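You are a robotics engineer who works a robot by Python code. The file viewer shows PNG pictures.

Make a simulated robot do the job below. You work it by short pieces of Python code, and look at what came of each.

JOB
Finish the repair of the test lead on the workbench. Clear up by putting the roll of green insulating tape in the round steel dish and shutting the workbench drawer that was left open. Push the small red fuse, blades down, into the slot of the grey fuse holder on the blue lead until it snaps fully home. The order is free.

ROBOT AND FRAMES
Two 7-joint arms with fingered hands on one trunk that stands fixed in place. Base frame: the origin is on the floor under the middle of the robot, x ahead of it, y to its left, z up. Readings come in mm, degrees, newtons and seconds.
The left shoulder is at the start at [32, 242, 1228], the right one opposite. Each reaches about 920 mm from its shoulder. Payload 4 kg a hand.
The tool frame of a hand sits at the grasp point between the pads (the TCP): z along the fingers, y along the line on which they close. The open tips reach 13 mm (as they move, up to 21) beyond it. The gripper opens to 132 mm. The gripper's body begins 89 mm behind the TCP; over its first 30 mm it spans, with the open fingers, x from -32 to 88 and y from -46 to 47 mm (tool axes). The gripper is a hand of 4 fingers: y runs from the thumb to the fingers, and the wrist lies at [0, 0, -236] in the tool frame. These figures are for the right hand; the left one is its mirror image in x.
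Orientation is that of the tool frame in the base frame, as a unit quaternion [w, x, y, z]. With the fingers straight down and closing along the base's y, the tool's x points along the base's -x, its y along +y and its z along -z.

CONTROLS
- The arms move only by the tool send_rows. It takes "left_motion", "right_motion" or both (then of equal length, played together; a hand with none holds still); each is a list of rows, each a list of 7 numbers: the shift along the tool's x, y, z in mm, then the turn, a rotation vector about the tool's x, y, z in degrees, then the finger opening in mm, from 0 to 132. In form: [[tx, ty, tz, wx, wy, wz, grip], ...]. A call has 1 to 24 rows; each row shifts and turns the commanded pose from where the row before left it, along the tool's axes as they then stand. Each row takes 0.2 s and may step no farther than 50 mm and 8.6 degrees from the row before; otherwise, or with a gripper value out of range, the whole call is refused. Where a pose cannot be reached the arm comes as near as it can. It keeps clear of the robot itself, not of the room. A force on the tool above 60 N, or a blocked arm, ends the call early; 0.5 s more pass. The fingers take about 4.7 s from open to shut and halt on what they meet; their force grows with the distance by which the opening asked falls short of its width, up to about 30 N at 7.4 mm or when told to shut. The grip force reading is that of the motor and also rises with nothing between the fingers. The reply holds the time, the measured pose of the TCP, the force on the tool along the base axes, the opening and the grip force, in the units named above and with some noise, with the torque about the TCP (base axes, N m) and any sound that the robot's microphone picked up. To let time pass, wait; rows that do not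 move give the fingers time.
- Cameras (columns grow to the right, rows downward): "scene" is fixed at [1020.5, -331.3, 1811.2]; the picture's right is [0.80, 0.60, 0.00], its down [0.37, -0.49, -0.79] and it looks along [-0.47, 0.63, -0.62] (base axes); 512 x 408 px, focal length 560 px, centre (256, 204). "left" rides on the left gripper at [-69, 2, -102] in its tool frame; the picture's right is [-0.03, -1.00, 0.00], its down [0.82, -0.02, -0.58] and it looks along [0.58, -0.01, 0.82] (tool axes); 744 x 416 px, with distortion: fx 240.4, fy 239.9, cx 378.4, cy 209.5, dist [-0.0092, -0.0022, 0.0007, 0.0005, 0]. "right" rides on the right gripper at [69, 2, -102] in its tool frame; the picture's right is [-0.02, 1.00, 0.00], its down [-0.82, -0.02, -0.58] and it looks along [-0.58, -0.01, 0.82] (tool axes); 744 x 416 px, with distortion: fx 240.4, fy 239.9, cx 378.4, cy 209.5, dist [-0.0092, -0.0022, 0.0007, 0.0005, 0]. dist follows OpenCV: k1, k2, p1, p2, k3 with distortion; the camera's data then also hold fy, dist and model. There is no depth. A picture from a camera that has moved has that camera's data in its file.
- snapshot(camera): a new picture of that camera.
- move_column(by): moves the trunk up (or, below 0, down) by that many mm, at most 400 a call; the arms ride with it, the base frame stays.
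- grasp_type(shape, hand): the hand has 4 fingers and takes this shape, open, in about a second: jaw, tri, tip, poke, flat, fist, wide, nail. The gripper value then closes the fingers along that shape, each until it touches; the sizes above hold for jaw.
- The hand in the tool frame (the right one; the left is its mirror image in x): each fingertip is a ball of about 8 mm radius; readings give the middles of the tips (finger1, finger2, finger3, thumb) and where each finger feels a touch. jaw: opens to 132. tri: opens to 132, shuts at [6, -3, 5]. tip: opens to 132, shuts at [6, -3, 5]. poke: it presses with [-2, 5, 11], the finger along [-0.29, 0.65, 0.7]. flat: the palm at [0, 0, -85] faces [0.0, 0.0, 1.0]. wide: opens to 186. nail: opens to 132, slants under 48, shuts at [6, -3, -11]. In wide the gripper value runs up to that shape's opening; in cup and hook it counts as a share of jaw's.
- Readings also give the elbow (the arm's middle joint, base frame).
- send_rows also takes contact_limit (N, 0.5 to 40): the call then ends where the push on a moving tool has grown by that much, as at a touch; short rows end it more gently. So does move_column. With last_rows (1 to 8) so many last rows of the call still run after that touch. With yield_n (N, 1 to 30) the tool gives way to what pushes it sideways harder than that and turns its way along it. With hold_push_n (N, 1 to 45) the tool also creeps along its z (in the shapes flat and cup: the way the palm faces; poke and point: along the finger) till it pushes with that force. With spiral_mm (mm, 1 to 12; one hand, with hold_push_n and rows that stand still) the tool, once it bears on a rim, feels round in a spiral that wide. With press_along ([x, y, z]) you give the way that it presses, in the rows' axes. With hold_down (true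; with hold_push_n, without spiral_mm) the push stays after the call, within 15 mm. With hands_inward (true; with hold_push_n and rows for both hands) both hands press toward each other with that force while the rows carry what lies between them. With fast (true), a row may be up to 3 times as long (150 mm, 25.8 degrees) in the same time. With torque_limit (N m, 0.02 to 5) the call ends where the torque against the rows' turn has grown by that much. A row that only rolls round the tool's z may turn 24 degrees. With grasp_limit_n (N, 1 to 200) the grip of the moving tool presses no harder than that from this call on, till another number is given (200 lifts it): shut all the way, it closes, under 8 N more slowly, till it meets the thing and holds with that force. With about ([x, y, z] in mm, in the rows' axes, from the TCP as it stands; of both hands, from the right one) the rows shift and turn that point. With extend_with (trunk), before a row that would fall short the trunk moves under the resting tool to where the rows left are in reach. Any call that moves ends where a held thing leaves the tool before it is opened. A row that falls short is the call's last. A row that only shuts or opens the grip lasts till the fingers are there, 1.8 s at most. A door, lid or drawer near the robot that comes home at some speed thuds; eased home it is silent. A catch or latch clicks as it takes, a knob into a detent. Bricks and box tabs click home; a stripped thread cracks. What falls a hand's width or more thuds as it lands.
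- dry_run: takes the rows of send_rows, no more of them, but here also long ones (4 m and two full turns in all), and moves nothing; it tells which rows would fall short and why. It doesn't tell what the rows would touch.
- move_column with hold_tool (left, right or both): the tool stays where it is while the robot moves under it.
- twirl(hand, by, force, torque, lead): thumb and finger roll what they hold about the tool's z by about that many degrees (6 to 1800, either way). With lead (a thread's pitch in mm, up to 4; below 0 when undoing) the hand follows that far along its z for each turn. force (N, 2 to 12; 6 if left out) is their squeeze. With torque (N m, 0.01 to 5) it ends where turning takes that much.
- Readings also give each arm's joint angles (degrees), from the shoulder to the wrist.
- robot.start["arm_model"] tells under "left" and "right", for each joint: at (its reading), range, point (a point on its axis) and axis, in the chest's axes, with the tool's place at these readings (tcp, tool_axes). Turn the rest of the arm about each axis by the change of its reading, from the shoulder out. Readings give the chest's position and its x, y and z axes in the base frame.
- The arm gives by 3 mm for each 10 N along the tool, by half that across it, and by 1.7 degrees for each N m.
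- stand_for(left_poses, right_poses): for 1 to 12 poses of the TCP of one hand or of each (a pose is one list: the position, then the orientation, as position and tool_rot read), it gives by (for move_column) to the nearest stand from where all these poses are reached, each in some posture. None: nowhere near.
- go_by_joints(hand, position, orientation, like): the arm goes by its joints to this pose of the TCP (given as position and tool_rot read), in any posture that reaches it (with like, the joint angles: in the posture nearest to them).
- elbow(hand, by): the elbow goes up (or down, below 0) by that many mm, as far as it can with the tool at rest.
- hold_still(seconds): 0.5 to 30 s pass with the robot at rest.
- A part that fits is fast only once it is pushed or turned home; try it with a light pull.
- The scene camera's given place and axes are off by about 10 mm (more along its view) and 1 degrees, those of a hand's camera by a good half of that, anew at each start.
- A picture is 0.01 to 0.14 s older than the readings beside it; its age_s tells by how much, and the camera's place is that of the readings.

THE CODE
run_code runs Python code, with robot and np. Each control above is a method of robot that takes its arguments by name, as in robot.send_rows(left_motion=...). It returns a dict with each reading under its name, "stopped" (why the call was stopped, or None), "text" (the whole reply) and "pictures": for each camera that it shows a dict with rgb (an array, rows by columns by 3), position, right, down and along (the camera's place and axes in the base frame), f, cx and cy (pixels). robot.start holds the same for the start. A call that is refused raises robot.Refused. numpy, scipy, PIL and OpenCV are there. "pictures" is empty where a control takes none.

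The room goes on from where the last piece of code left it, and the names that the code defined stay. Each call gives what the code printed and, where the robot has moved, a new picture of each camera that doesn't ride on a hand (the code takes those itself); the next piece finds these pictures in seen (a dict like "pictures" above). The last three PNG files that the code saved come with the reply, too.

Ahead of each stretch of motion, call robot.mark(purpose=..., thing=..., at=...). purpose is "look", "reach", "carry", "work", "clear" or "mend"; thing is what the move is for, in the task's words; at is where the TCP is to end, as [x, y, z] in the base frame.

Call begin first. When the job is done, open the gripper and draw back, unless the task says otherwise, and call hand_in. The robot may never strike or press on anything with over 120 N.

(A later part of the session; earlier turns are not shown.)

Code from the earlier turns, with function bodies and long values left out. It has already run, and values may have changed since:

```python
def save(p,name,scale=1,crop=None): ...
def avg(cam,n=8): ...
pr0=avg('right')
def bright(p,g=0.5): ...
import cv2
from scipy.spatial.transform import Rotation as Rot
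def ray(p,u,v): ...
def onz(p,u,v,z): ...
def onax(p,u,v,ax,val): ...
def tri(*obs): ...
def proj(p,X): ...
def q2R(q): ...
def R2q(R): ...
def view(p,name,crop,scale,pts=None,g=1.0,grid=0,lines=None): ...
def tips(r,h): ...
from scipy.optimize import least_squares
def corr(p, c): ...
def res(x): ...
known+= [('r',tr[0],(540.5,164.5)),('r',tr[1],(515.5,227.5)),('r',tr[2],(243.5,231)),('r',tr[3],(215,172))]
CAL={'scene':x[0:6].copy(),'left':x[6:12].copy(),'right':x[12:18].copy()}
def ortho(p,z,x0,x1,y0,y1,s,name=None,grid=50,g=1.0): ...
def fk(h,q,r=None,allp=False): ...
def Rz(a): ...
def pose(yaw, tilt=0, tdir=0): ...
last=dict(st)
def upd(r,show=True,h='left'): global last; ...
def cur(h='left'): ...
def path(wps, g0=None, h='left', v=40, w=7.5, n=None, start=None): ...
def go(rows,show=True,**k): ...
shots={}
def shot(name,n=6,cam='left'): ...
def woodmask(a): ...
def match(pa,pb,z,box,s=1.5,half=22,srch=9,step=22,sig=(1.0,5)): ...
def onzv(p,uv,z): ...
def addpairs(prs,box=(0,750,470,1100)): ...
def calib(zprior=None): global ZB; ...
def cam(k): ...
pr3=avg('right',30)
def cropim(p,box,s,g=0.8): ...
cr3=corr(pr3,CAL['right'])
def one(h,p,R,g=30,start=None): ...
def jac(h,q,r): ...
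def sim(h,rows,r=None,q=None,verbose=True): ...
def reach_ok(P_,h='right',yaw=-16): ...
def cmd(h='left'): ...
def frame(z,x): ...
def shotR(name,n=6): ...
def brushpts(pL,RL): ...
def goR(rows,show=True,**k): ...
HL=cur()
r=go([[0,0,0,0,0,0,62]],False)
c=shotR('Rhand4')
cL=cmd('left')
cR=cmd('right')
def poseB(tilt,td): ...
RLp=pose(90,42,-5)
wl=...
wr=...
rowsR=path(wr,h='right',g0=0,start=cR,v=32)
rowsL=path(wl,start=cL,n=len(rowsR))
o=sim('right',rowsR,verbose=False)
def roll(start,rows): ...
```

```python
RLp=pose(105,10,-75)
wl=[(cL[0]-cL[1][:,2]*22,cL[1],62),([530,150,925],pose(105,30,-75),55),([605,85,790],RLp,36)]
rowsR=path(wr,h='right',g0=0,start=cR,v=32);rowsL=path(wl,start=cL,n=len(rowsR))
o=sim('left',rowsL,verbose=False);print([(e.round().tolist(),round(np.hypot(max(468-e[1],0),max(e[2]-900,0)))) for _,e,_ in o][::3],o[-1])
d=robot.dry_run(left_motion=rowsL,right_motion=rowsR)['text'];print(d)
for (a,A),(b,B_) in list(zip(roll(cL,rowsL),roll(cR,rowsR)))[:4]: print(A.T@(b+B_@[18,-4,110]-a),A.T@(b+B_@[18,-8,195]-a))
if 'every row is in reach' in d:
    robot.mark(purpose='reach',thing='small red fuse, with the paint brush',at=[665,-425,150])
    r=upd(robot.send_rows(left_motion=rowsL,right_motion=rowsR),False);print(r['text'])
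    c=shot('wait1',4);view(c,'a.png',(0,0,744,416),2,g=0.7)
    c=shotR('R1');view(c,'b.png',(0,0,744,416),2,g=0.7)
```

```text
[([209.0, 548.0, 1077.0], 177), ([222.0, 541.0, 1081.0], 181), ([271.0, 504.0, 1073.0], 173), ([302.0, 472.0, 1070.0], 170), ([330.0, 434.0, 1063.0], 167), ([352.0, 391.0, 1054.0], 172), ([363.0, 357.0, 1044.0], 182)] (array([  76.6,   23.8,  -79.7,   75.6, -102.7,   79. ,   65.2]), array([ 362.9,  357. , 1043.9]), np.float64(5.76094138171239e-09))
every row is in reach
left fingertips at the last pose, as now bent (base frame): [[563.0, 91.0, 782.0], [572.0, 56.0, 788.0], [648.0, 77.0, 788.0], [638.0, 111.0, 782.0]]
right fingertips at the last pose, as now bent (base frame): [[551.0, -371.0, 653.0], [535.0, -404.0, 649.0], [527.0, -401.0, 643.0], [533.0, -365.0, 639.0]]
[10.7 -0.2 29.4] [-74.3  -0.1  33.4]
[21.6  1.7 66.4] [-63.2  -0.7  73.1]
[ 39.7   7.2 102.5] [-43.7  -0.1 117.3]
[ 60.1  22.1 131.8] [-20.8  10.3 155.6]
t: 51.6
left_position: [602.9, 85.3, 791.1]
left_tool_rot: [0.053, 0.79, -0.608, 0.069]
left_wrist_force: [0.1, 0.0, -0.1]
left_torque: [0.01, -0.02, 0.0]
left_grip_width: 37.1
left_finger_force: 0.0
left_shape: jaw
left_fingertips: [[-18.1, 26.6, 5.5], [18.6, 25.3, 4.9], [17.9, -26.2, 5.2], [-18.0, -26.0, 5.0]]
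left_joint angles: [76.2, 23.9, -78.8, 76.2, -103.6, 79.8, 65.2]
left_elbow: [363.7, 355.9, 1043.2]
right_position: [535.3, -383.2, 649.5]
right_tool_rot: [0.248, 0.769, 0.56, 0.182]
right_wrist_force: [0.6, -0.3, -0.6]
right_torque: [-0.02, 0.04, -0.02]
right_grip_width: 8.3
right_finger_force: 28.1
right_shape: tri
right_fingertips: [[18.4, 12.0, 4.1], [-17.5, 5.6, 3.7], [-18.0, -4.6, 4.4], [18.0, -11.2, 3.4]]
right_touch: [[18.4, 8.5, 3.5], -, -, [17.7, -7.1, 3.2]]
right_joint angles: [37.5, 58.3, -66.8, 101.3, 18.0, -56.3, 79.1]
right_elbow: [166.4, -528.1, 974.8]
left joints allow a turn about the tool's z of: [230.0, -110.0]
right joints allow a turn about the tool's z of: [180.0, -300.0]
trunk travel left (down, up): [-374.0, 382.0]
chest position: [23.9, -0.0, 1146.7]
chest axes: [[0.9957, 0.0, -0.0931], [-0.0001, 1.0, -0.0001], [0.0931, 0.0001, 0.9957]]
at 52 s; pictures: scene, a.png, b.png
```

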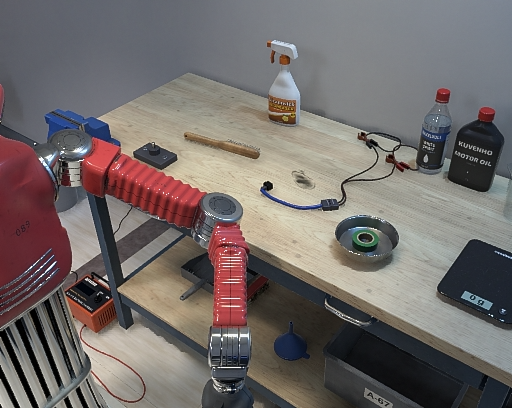

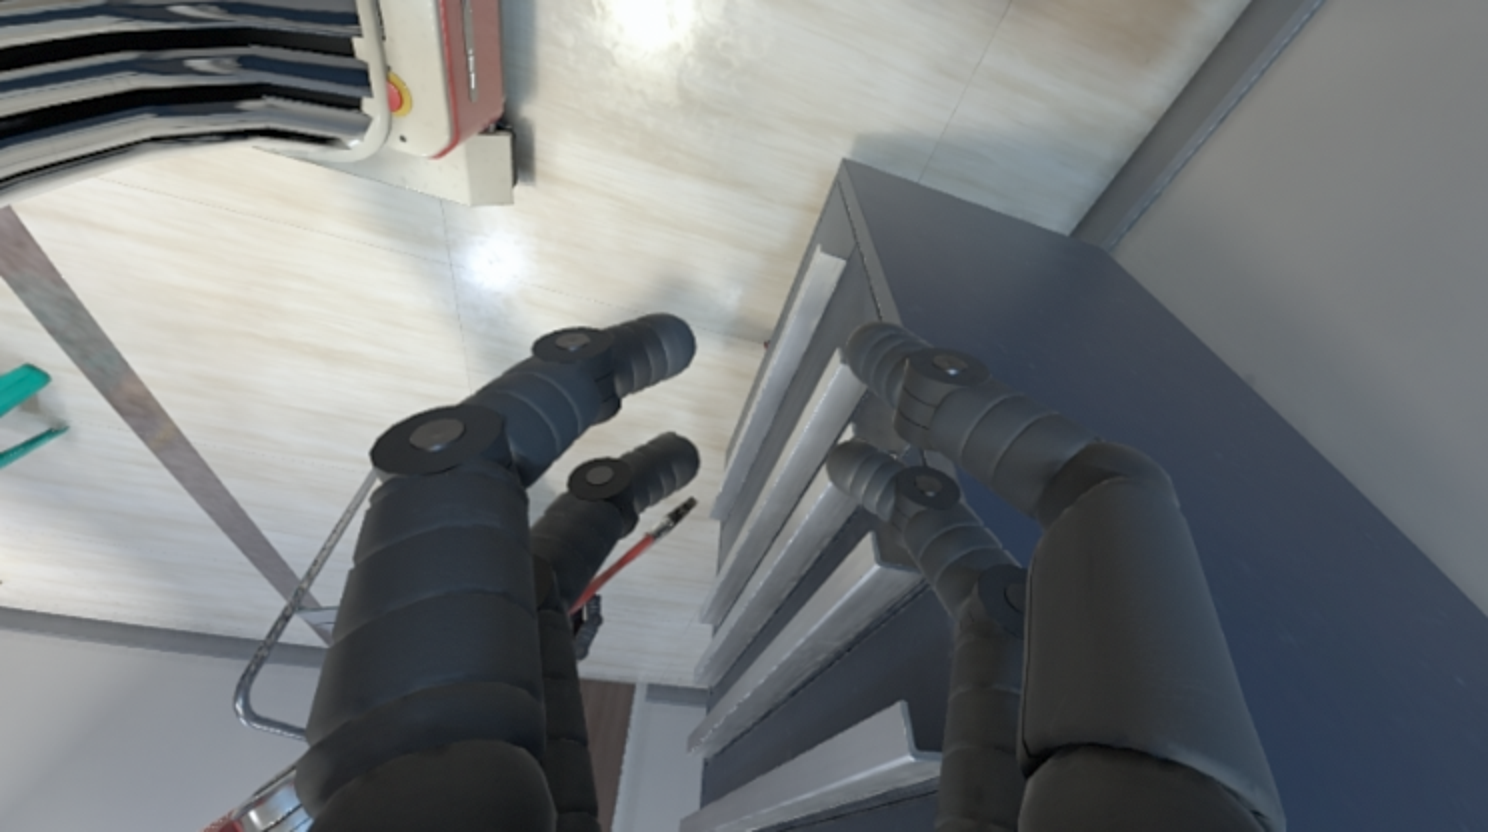

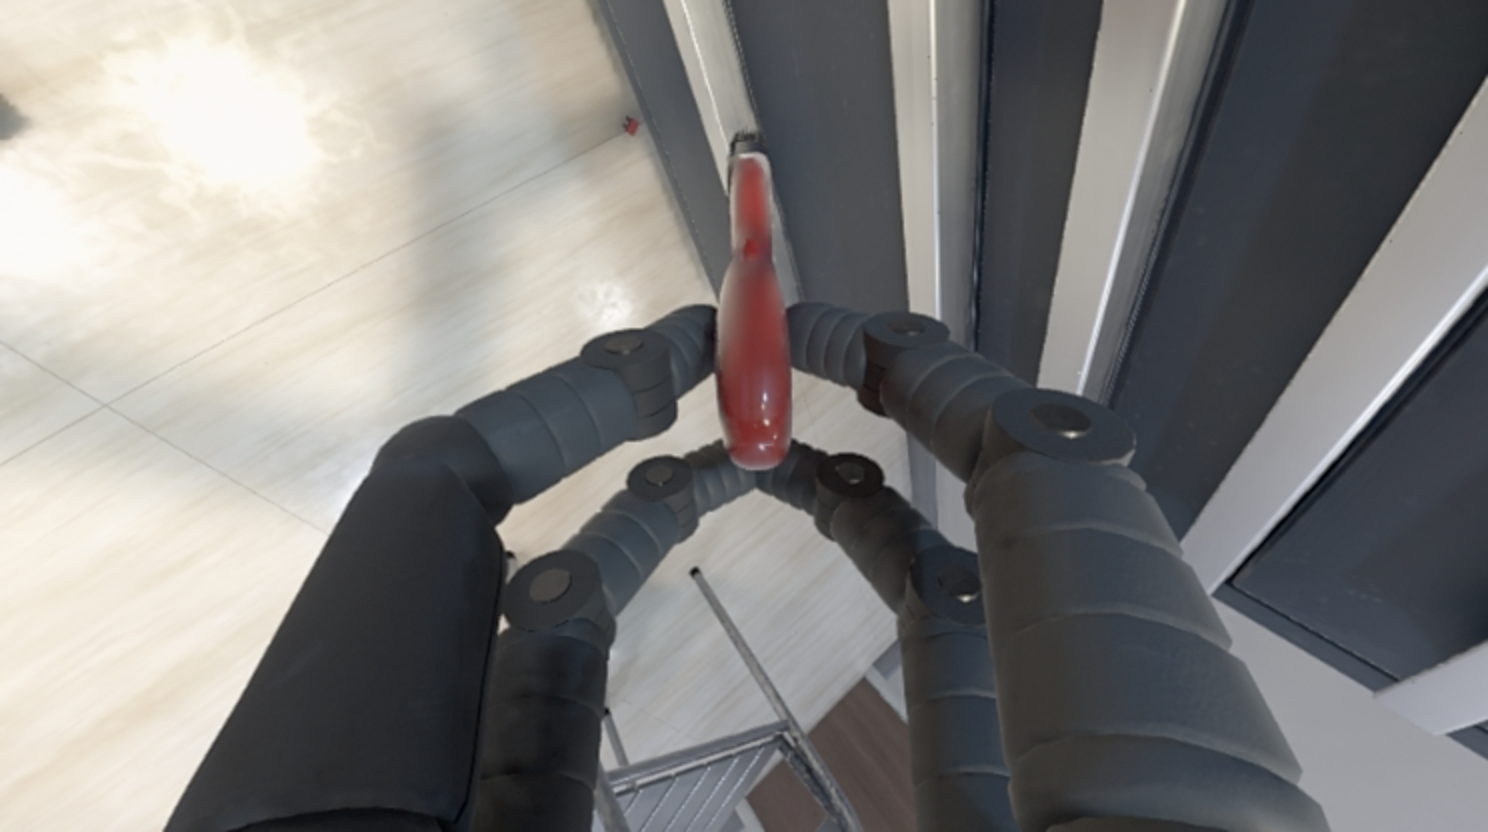

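```python
c=corr(shots['R1'],CAL['right']);print(onz(c,315.5,63,3))
w1=cam('wait1');print('chest corner',tri((w1,844/2,159/2),(cr3,739/2,265/2)),'low handle',tri((w1,820/2,245/2),(cr3,711/2,280/2)))
r=upd(robot.move_column(by=-230),False);print(r['text'])
if r['left_elbow'][1]<405 and not r['stopped'] and abs(r['left_position'][0]-603)<10:
    r=upd(robot.move_column(by=-130),False);print(r['text'])
c=shot('wait2',4);view(c,'a.png',(0,0,744,416),2,g=0.7)
c=shotR('R2');view(c,'b.png',(0,0,744,416),2,g=0.7)
```

```text
[ 782.7 -445.2    3. ]
chest corner (array([752.7, -15.8, 118.3]), [3.8, 3.8]) low handle (array([713.8, -59.3, 330.2]), [4.0, 4.0])
t: 55.0
left_position: [604.0, 84.5, 560.4]
left_tool_rot: [0.053, 0.79, -0.607, 0.068]
left_wrist_force: [0.4, -0.3, 0.5]
left_torque: [-0.01, 0.0, -0.01]
left_grip_width: 37.1
left_finger_force: 0.0
left_shape: jaw
left_fingertips: [[-18.1, 26.6, 5.5], [18.6, 25.3, 4.9], [17.9, -26.2, 5.2], [-18.0, -26.0, 5.0]]
left_joint angles: [82.6, 28.8, -70.3, 92.9, -110.8, 86.9, 73.6]
left_elbow: [399.3, 387.5, 772.3]
right_position: [533.4, -384.4, 420.1]
right_tool_rot: [0.249, 0.771, 0.558, 0.179]
right_wrist_force: [-0.8, -0.2, 0.2]
right_torque: [-0.01, 0.01, 0.04]
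right_grip_width: 8.3
right_finger_force: 27.6
right_shape: tri
right_fingertips: [[18.4, 12.0, 4.1], [-17.5, 5.6, 3.7], [-18.0, -4.6, 4.4], [18.0, -11.2, 3.4]]
right_touch: [[18.5, 8.3, 4.6], -, -, [18.0, -7.9, 4.0]]
right_joint angles: [18.2, 51.4, -28.4, 112.4, 10.9, -63.2, 63.1]
right_elbow: [129.1, -510.7, 677.4]
trunk travel left (down, up): [-144.0, 612.0]
chest position: [89.0, -0.2, 916.5]
chest axes: [[0.9393, 0.0001, -0.3431], [-0.0001, 1.0, 0.0001], [0.3431, -0.0001, 0.9393]]
t: 57.1
left_position: [605.2, 85.0, 431.0]
left_tool_rot: [0.054, 0.79, -0.606, 0.072]
left_wrist_force: [0.9, -0.3, -0.7]
left_torque: [0.0, 0.01, 0.01]
left_grip_width: 37.1
left_finger_force: 0.1
left_shape: jaw
left_fingertips: [[-18.1, 26.6, 5.5], [18.6, 25.3, 4.9], [17.9, -26.2, 5.2], [-18.0, -26.0, 5.0]]
left_joint angles: [85.9, 30.0, -61.2, 104.5, -117.0, 94.5, 78.0]
left_elbow: [423.6, 398.0, 597.6]
right_position: [535.4, -386.0, 289.4]
right_tool_rot: [0.247, 0.77, 0.56, 0.18]
right_wrist_force: [-0.8, -0.7, 0.7]
right_torque: [0.0, 0.02, 0.0]
right_grip_width: 8.3
right_finger_force: 28.1
right_shape: tri
right_fingertips: [[18.4, 12.0, 4.1], [-17.5, 5.6, 3.7], [-18.0, -4.6, 4.4], [18.0, -11.2, 3.4]]
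right_touch: [[18.7, 7.9, 3.9], -, -, [18.5, -6.9, 4.2]]
right_joint angles: [13.4, 36.1, -6.2, 119.8, 7.1, -65.6, 44.5]
right_elbow: [94.3, -448.2, 499.1]
trunk travel left (down, up): [-14.0, 742.0]
chest position: [142.0, -0.0, 786.1]
chest axes: [[0.8428, 0.0001, -0.5382], [0.0, 1.0, 0.0], [0.5382, 0.0, 0.8428]]
at 57 s; pictures: scene, a.png, b.png
```

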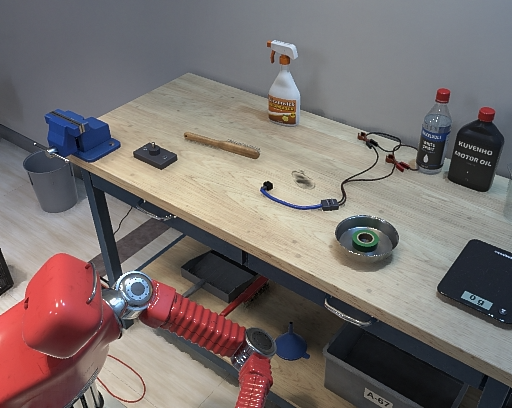

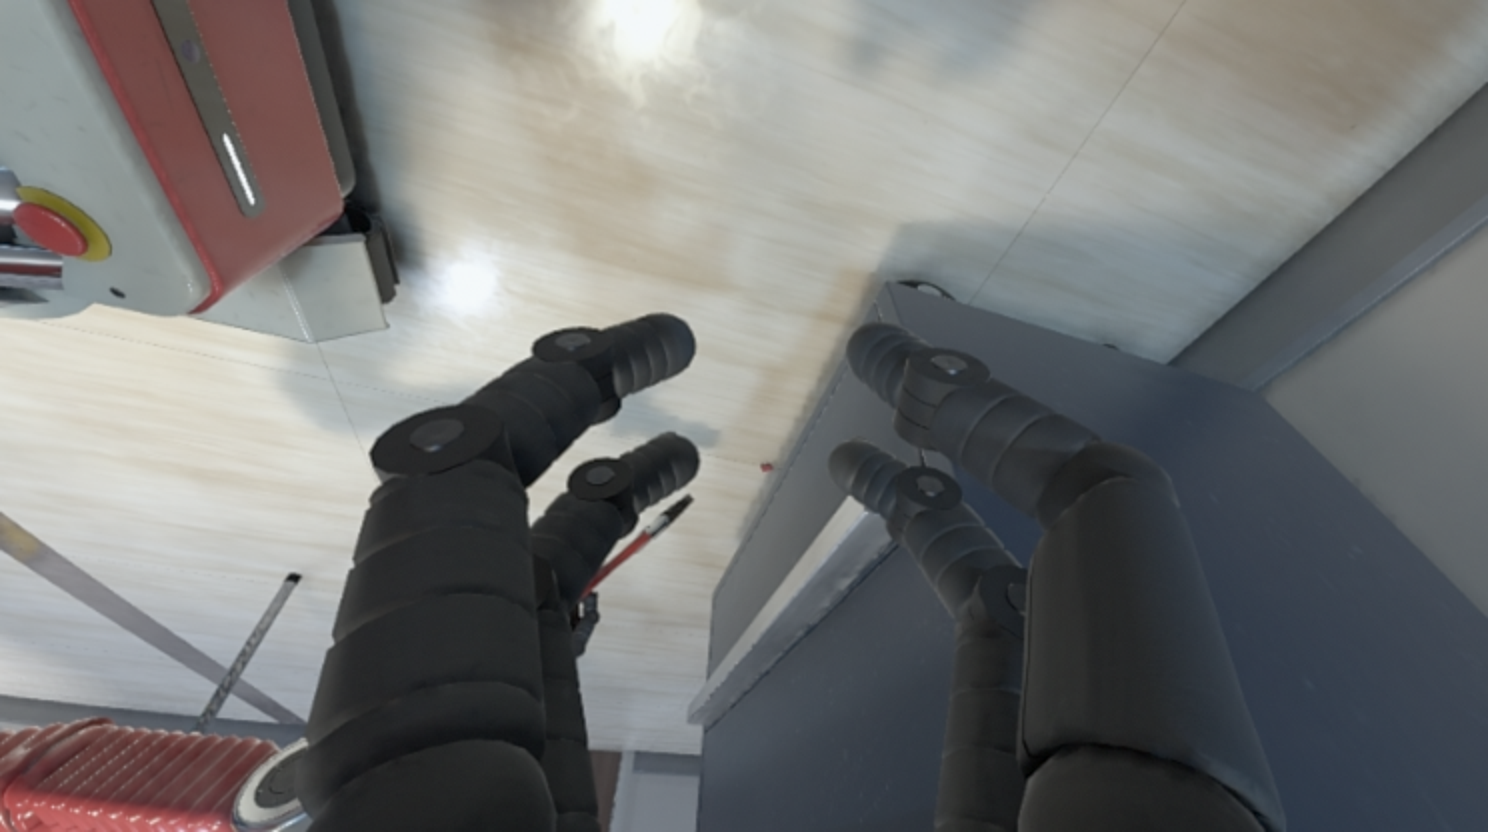

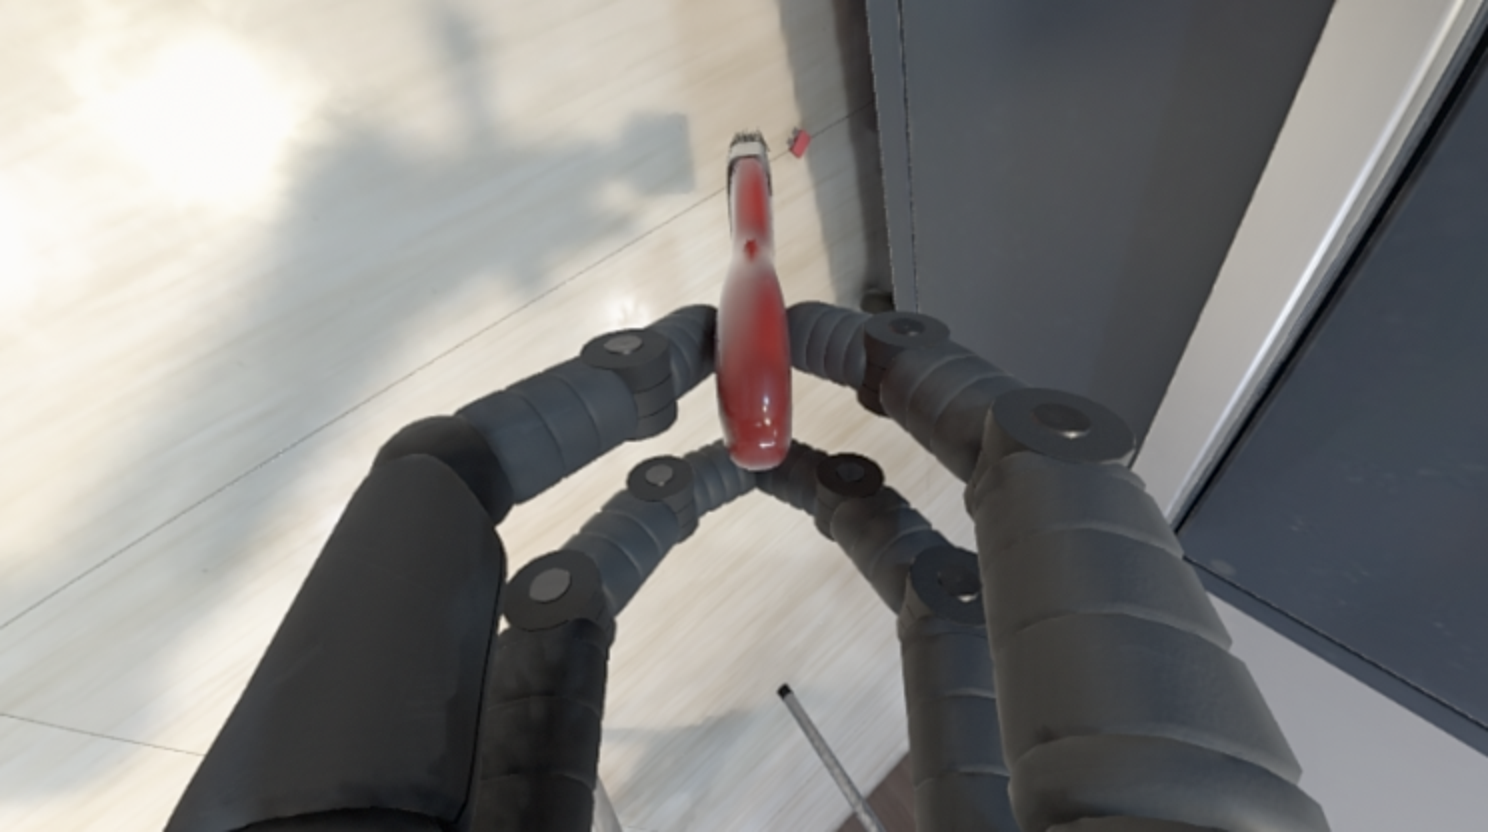

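```python
w2=cam('wait2')
view(shots['R2'],'a.png',(350,50,420,95),18,g=0.9,grid=5);view(w2,'b.png',(285,215,400,315),10,g=0.8,grid=10);view(shots['R1'],'c.png',(300,50,335,75),18,g=0.9,grid=5)
```

```text
at 57 s; pictures: a.png, b.png, c.png
```

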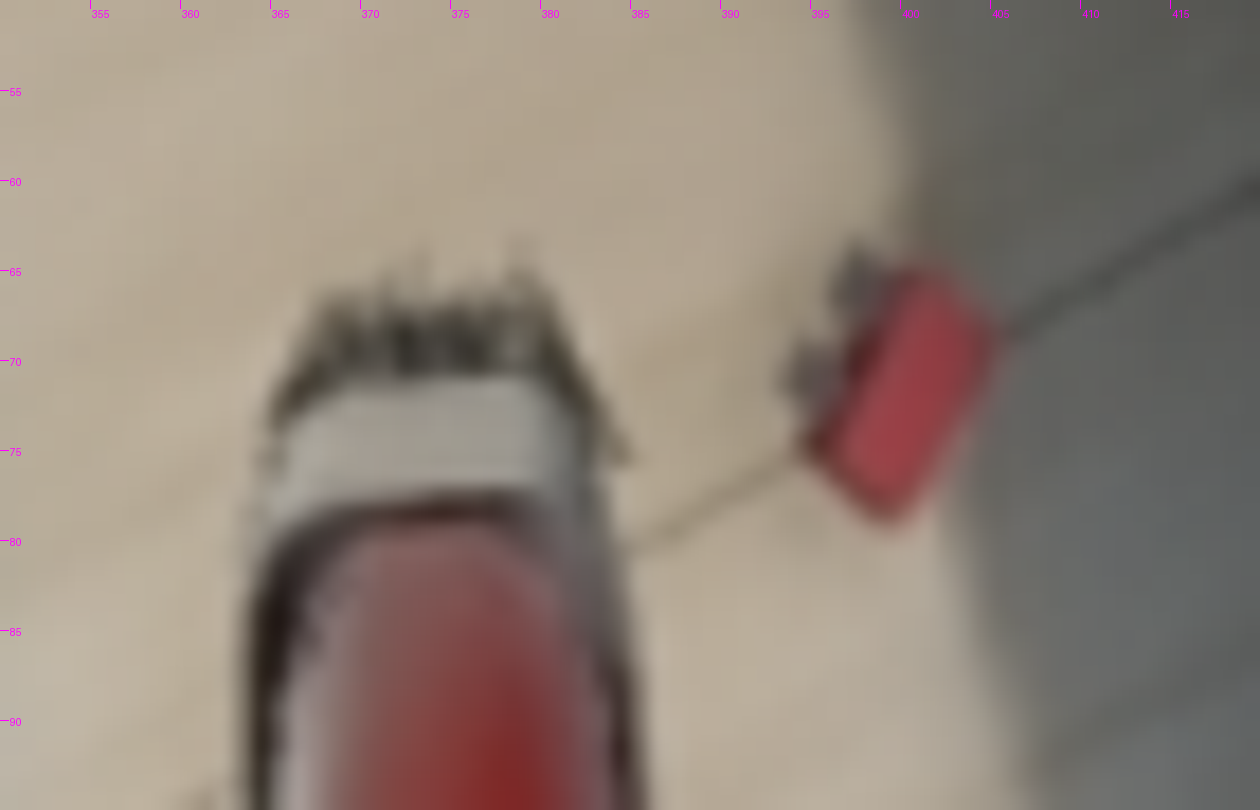

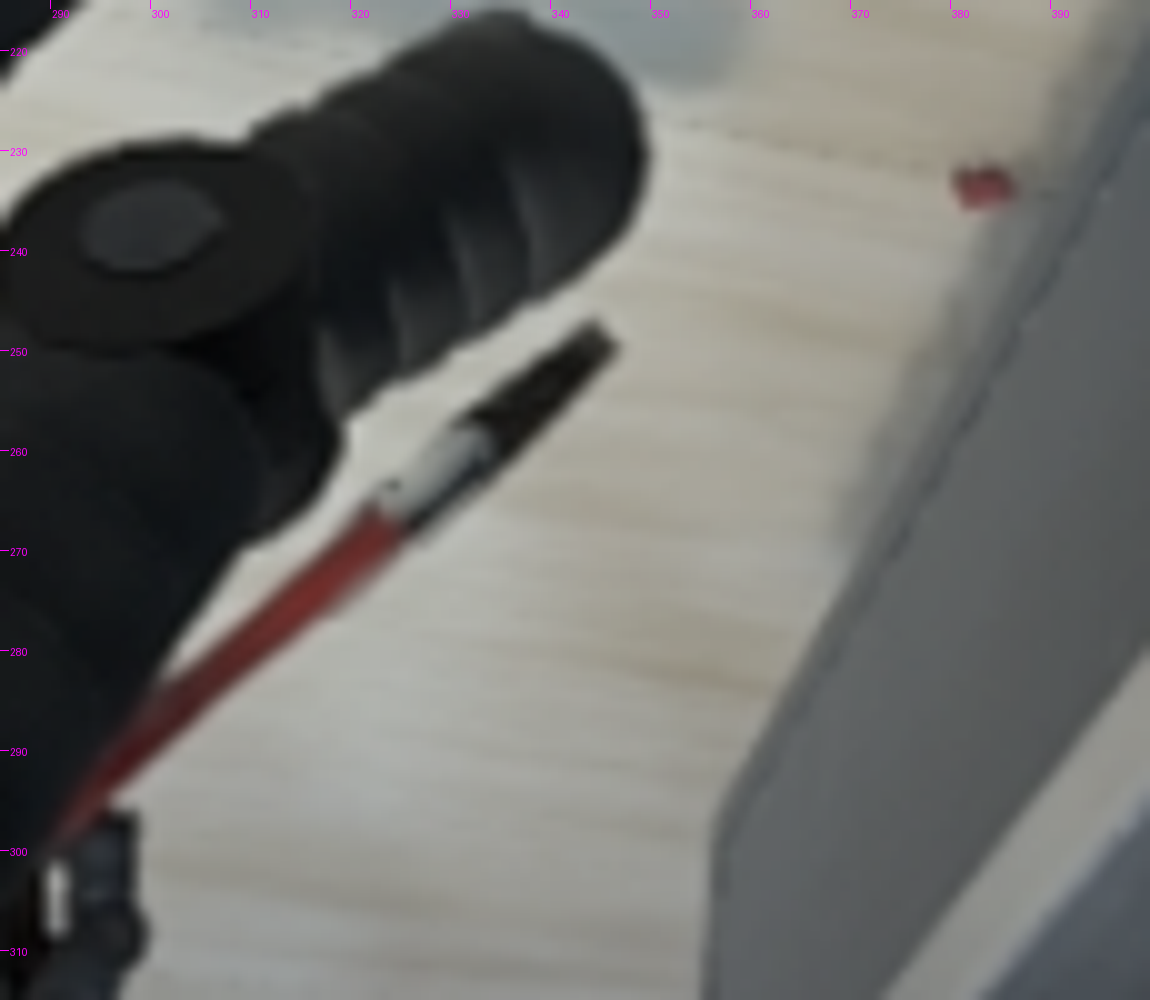

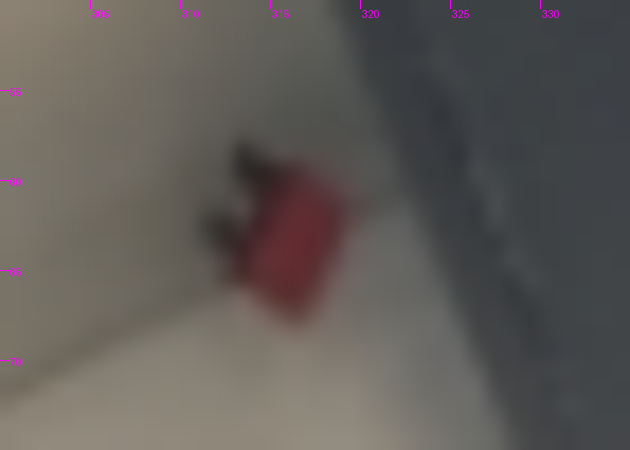

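```python
Rh=shots['Rhand1'];tR=Rh['tcp'][0]+np.array(Rh['tips'])@Rh['tcp'][1].T
Lh=shots['hand1'];tL=Lh['tcp'][0]+np.array(Lh['tips'])@Lh['tcp'][1].T
kn=[(pr0,X,uv,2) for c_,X,uv in known[12:]]+[(Rh,tR[0],(421.5,165),1.5),(Rh,tR[3],(331.5,166),1.5),(Rh,tR[1],(416,227.5),1.5),(Rh,tR[2],(340,229),1.5),(Rh,tL[1],(379.5,79.5),1.5)]
fo=[(pr3,(286.1,132.3)),(shots['R1'],(316.2,63.5)),(shots['R2'],(399.9,72))]
def res(x):
    r=[x[:3]/.6,x[3:6]/np.array([5,5,8]),[(x[8]-3)/1.0]]
    for p,X,uv,s in kn: r.append((proj(corr(p,x[:6]),X)[0]-uv)/s)
    for p,uv in fo: r.append((proj(corr(p,x[:6]),x[6:9])[0]-uv)/.5)
    r.append((proj(w2,x[6:9])[0]-(383.4,233.8))/.6)
    return np.concatenate(r)
so=least_squares(res,[*CAL['right'],780,-445,3]);print(so.cost,so.x.round(2).tolist(),so.fun.round(1))
CAL['right']=so.x[:6];F=so.x[6:9]
R2=corr(shots['R2'],CAL['right'])
q=[onz(R2,u,v,5) for u,v in ((401.3,64.3),(405.7,68.4),(399.6,79.8),(395.6,76))];print(q,np.linalg.norm(q[1]-q[2]),np.linalg.norm(q[0]-q[1]))
pR,RR=cur('right')
print('tip pred',proj(w2,pR+RR@[18,-6,195]),proj(R2,pR+RR@[44,-6,195]))
for xx in (745,750,755): print(xx,onax(R2,866/2,0,0,xx),onax(R2,894/2,310/2,0,xx),onax(corr(shots['R1'],CAL['right']),323,61,0,xx),onax(w2,370,271,0,xx),'handle',onax(R2,1300/2,150/2,0,xx-28))
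```

```text
11.81509652143001 [-0.24, 0.01, -0.63, 1.3, -2.41, 8.82, 779.71, -447.5, 2.85] [-0.4  0.  -1.1  0.3 -0.5  1.1 -0.1  1.4  1.9  1.4  0.3  0.5  0.2  2.1
  1.  -0.8 -0.6 -1.2 -0.5 -0.4 -0.8 -1.  -1.3 -0.7  0.7 -0.1  0.2 -0.1
  0.  -0.1 -0.2  0.1  0.7]
[array([ 784.1, -436.9,    5. ]), array([ 791.8, -446.4,    5. ]), array([ 774.4, -458.2,    5. ]), array([ 767.7, -449.1,    5. ])] 20.99337889773875 12.227894054313927
tip pred [[342.8 250.4]] [[371.   62.9]]
745 [ 745.  -351.2  129.5] [ 745.  -551.6  130.2] [ 745.  -422.3  140.7] [ 745.  -478.   132.9] handle [ 717.  -397.4  330.3]
750 [ 750.  -352.1  124.5] [ 750.  -556.7  125.2] [ 750.  -424.7  128.4] [ 750.  -497.2  121.5] handle [ 722.  -399.5  329.4]
755 [ 755.  -353.   119.6] [ 755.  -561.8  120.3] [ 755.  -427.1  116.2] [ 755.  -516.5  110.1] handle [ 727.  -401.6  328.5]
at 57 s; pictures: none, as the robot has not moved
```

```python
E=np.array([14,-10,196.])
def hd(a): return np.array([np.cos(np.radians(a)),np.sin(np.radians(a)),0])
def bp(edge,tilt,td): R=poseB(tilt,td);return (np.array(edge,float)-R@E,R,0)
Fxy=np.array([F[0],F[1],0]);e0=Fxy+23*hd(-40)
cR=cmd('right')
w=[bp(Fxy-45*hd(-40)+[0,0,36],48,-36),bp(e0+[0,0,13],51,-40)]
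rows=path(w,h='right',g0=0,start=cR,v=22,w=4)
body=np.array([[14+sx*hw,-3+sy*8,z] for z,hw in ((196,27),(165,27),(135,25),(115,25),(95,25),(70,18),(50,10),(25,14),(5,15)) for sx in(-1,1) for sy in (-1,1)]+[[sx*30,sy*y,z] for y,z in ((22,12),(48,-8),(78,-45),(50,-100)) for sx in(-1,1) for sy in (-1,1)]+[[90,0,-100]])
def clr(p,R):
    X=p+body@R.T;return np.hypot(np.maximum(749-X[:,0],0),np.maximum(125-X[:,2],0)).min().round(),X[:,2].min().round()
print([clr(*a) for a in roll(cR,rows)])
o=sim('right',rows,verbose=False);print(o[-1])
d=robot.dry_run(right_motion=rows+path([bp(e0+[0,0,-4],51,-40)],h='right',g0=0,start=w[-1][:2]))['text'];print(d)
if 'every row is in reach' in d and min(clr(*a)[0] for a in roll(cR,rows))>=12:
    robot.mark(purpose='reach',thing='small red fuse, with the paint brush',at=w[-1][0].tolist())
    goR(rows)
    c=shot('wait3',6);view(c,'a.png',(310,200,430,290),10,g=0.7)
    c=shotR('R3');view(c,'b.png',(0,0,744,416),2,g=0.7);view(c,'c.png',(335,40,415,110),14,g=0.7,grid=5)
    pR,RR=cur('right');print('edge',pR+RR@E)
```

```text
[(np.float64(84.0), np.float64(118.0)), (np.float64(74.0), np.float64(106.0)), (np.float64(63.0), np.float64(90.0)), (np.float64(57.0), np.float64(76.0)), (np.float64(53.0), np.float64(63.0)), (np.float64(49.0), np.float64(52.0)), (np.float64(43.0), np.float64(43.0)), (np.float64(38.0), np.float64(35.0)), (np.float64(32.0), np.float64(26.0)), (np.float64(30.0), np.float64(19.0)), (np.float64(23.0), np.float64(14.0)), (np.float64(22.0), np.float64(12.0))]
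(array([ 41.2,   8.5, -11.3,  62.9, -43. , -44.3,  77.8]), array([ 241.4, -288.6,  435. ]), np.float64(2.370067138265662e-08))
every row is in reach
right fingertips at the last pose, as now bent (base frame): [[696.0, -372.0, 134.0], [670.0, -397.0, 129.0], [665.0, -393.0, 121.0], [685.0, -363.0, 116.0]]
stopped: None
t: 60.0
right_position: [675.7, -379.5, 144.9]
right_tool_rot: [0.389, 0.817, 0.384, 0.181]
right_wrist_force: [0.3, -0.2, -0.6]
right_torque: [-0.01, 0.04, -0.01]
right_grip_width: 8.3
right_finger_force: 28.6
right_shape: tri
right_fingertips: [[17.8, 13.4, 3.7], [-17.5, 5.6, 3.7], [-18.0, -4.6, 4.4], [18.0, -11.2, 3.4]]
right_touch: [[18.9, 7.8, 4.2], -, -, [17.6, -6.7, 4.6]]
right_joint angles: [41.1, 8.1, -10.4, 62.8, -43.6, -43.6, 77.2]
right_elbow: [237.3, -289.7, 438.5]
right joints allow a turn about the tool's z of: [120.0, -320.0]
trunk travel left (down, up): [-14.0, 742.0]
chest position: [141.9, -0.0, 786.1]
chest axes: [[0.8428, 0.0, -0.5382], [0.0, 1.0, 0.0], [0.5382, 0.0, 0.8428]]
edge [ 796.4 -462.1   13.3]
at 60 s; pictures: scene, a.png, b.png, c.png
```

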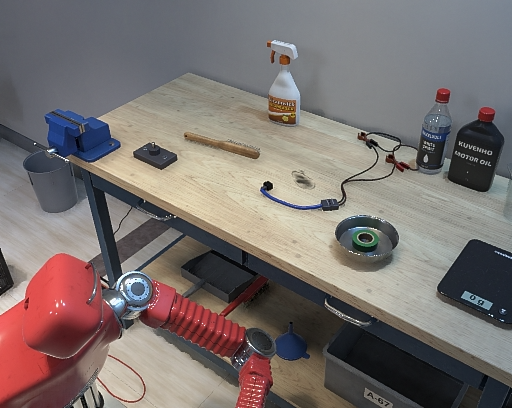

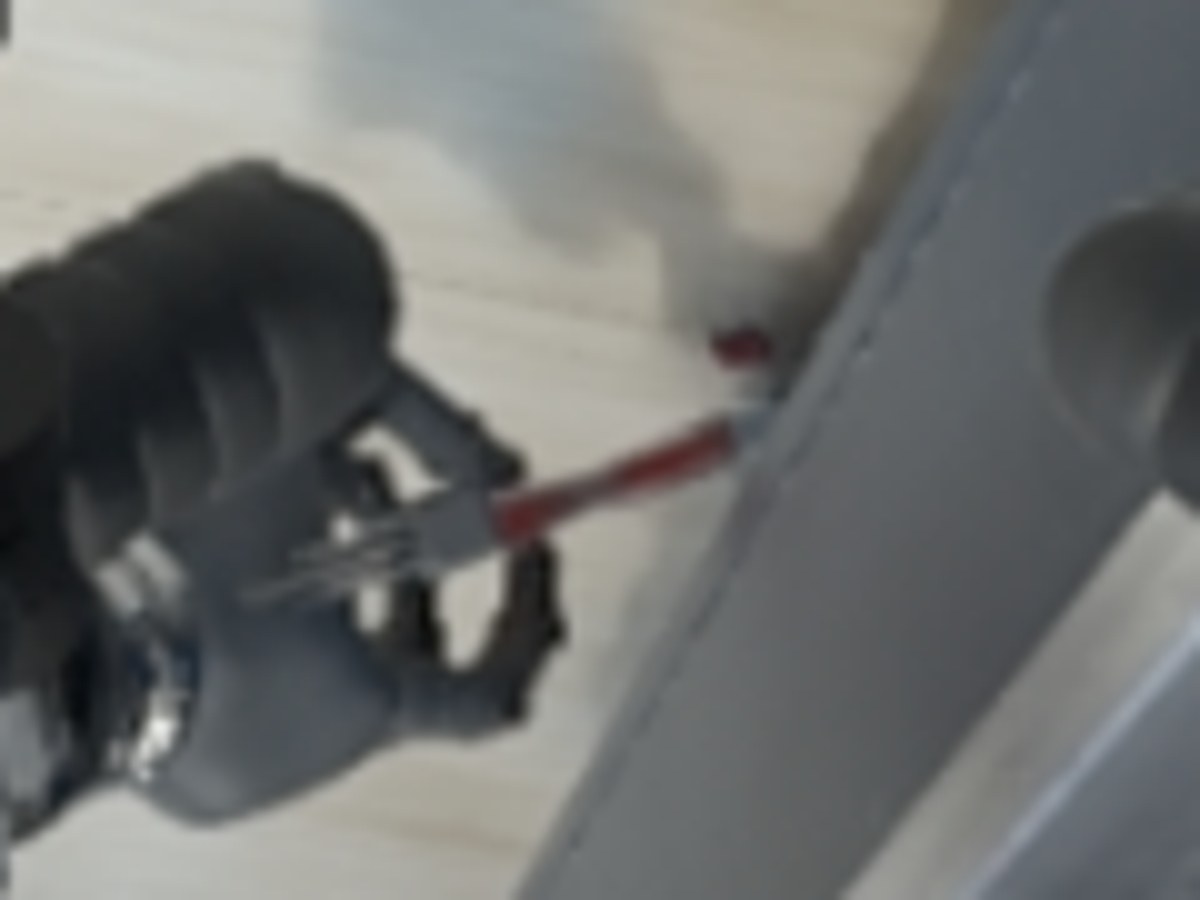

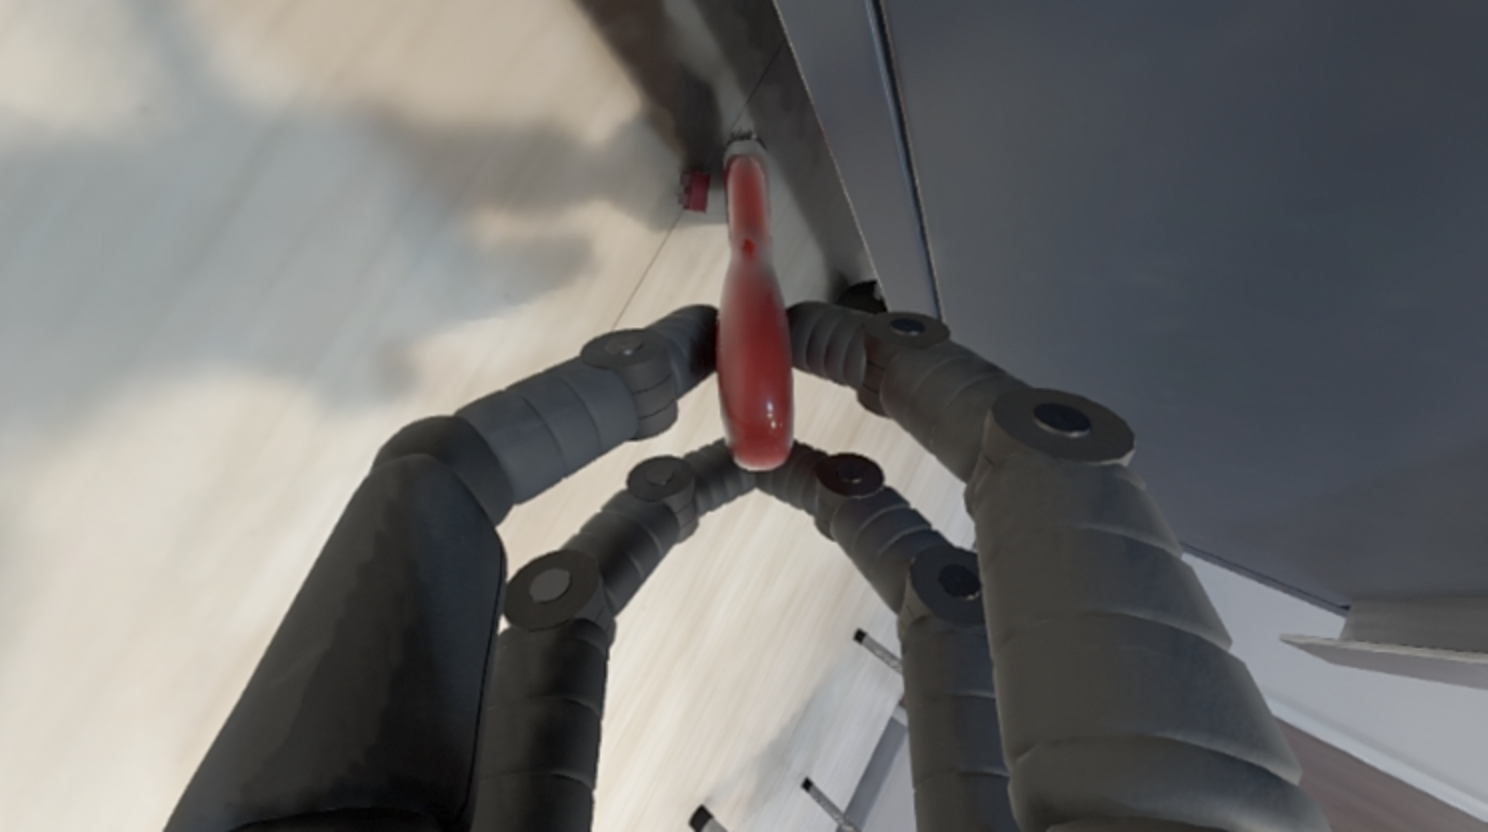

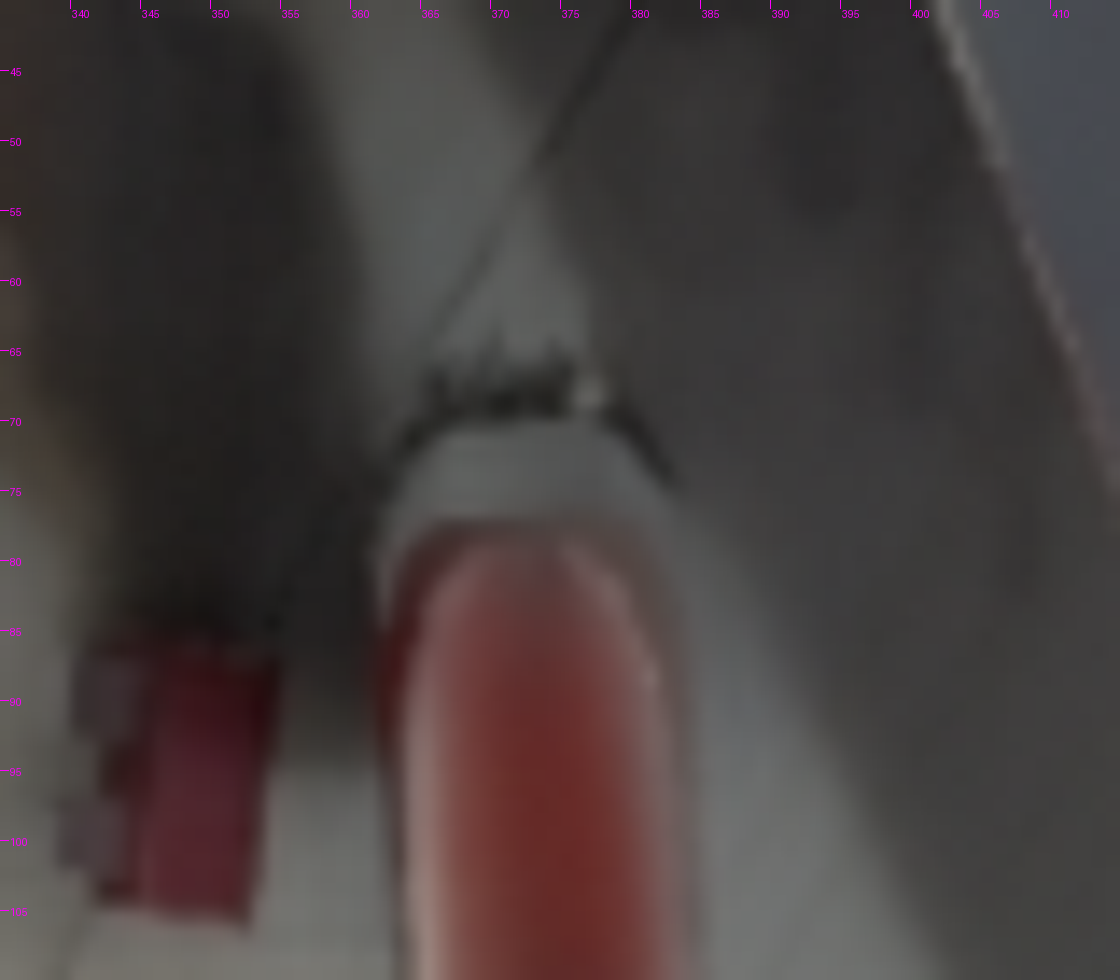

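```python
def fuse_in(c,box=(300,40,362,150),z=4):
    a=np.asarray(c['rgb']);m=(a[...,0]>1.6*a[...,1])&(a[...,0]>1.4*a[...,2])&(a[...,0]>15)
    mm=np.zeros_like(m);mm[box[1]:box[3],box[0]:box[2]]=True;m&=mm
    n,lab,stt,cen=cv2.connectedComponentsWithStats(m.astype('uint8'))
    if n<2: return None
    i=1+stt[1:,4].argmax();return onz(c,cen[i][0]+.5,cen[i][1]+.5,z),cen[i],stt[i,4]
c=corr(shots['R3'],CAL['right']);f=fuse_in(c,(300,40,358,150));pR,RR=cur('right');print(f,RR.T@(f[0]-pR))
Fxy=f[0]*[1,1,0];e0=Fxy+23*hd(-40);cR=w[-1][:2]
e1=e0+45*hd(139);e2=e1+55*hd(135)
w=[bp(e0+[0,0,-2.5],51,-40)];rows=path(w,h='right',g0=0,start=cR,v=6)
w2_=[bp(e1+[0,0,-2.5],49,-43),bp(e2+[0,0,-2.5],45,-47)]
rows+=path(w2_,h='right',g0=0,start=w[-1][:2],v=9);w=w2_
d=robot.dry_run(right_motion=rows)['text'];print(len(rows),d)
robot.mark(purpose='work',thing='small red fuse, swept into reach with the paint brush',at=w[-1][0].tolist())
goR(rows)
def lookR(n):
    c=shot('wait'+n,4);view(c,'a.png',(250,130,450,290),6,g=0.7)
    c=shotR('R'+n);view(c,'b.png',(0,0,744,416),2,g=0.7);view(c,'c.png',(325,45,415,125),12,g=0.7,grid=5)
    pR,RR=cur('right');print('edge',pR+RR@E);f=fuse_in(c,(300,40,363,150))
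    if f: print(f,RR.T@(f[0]-pR))
lookR('4')
```

```text
(array([ 783.1, -446.9,    4. ]), array([348.1,  94.9]), np.int32(201)) [ 17.2 -29.9 186.4]
15 every row is in reach
right fingertips at the last pose, as now bent (base frame): [[649.0, -303.0, 150.0], [619.0, -323.0, 144.0], [614.0, -318.0, 137.0], [638.0, -291.0, 133.0]]
stopped: None
t: 64.0
right_position: [627.0, -306.6, 142.5]
right_tool_rot: [0.358, 0.859, 0.34, 0.139]
right_wrist_force: [-0.1, -0.5, -0.4]
right_torque: [0.06, 0.04, 0.01]
right_grip_width: 8.3
right_finger_force: 28.2
right_shape: tri
right_fingertips: [[17.8, 13.4, 3.7], [-17.5, 5.6, 3.7], [-18.0, -4.6, 4.4], [18.0, -11.2, 3.4]]
right_touch: [[19.2, 8.2, 3.9], -, -, [18.3, -7.2, 3.5]]
right_joint angles: [36.5, 0.2, -10.7, 70.9, -44.8, -56.5, 77.3]
right_elbow: [212.8, -237.5, 428.1]
right joints allow a turn about the tool's z of: [90.0, -320.0]
trunk travel left (down, up): [-14.0, 742.0]
chest position: [141.9, -0.0, 786.4]
chest axes: [[0.843, 0.0, -0.5378], [0.0, 1.0, 0.0], [0.5378, 0.0, 0.843]]
edge [ 726.8 -393.8   -2.9]
(array([ 714.2, -381.9,    4. ]), array([360. , 101.4]), np.int32(72)) [ 12.9 -17.3 178.9]
at 64 s; pictures: scene, a.png, b.png, c.png
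```

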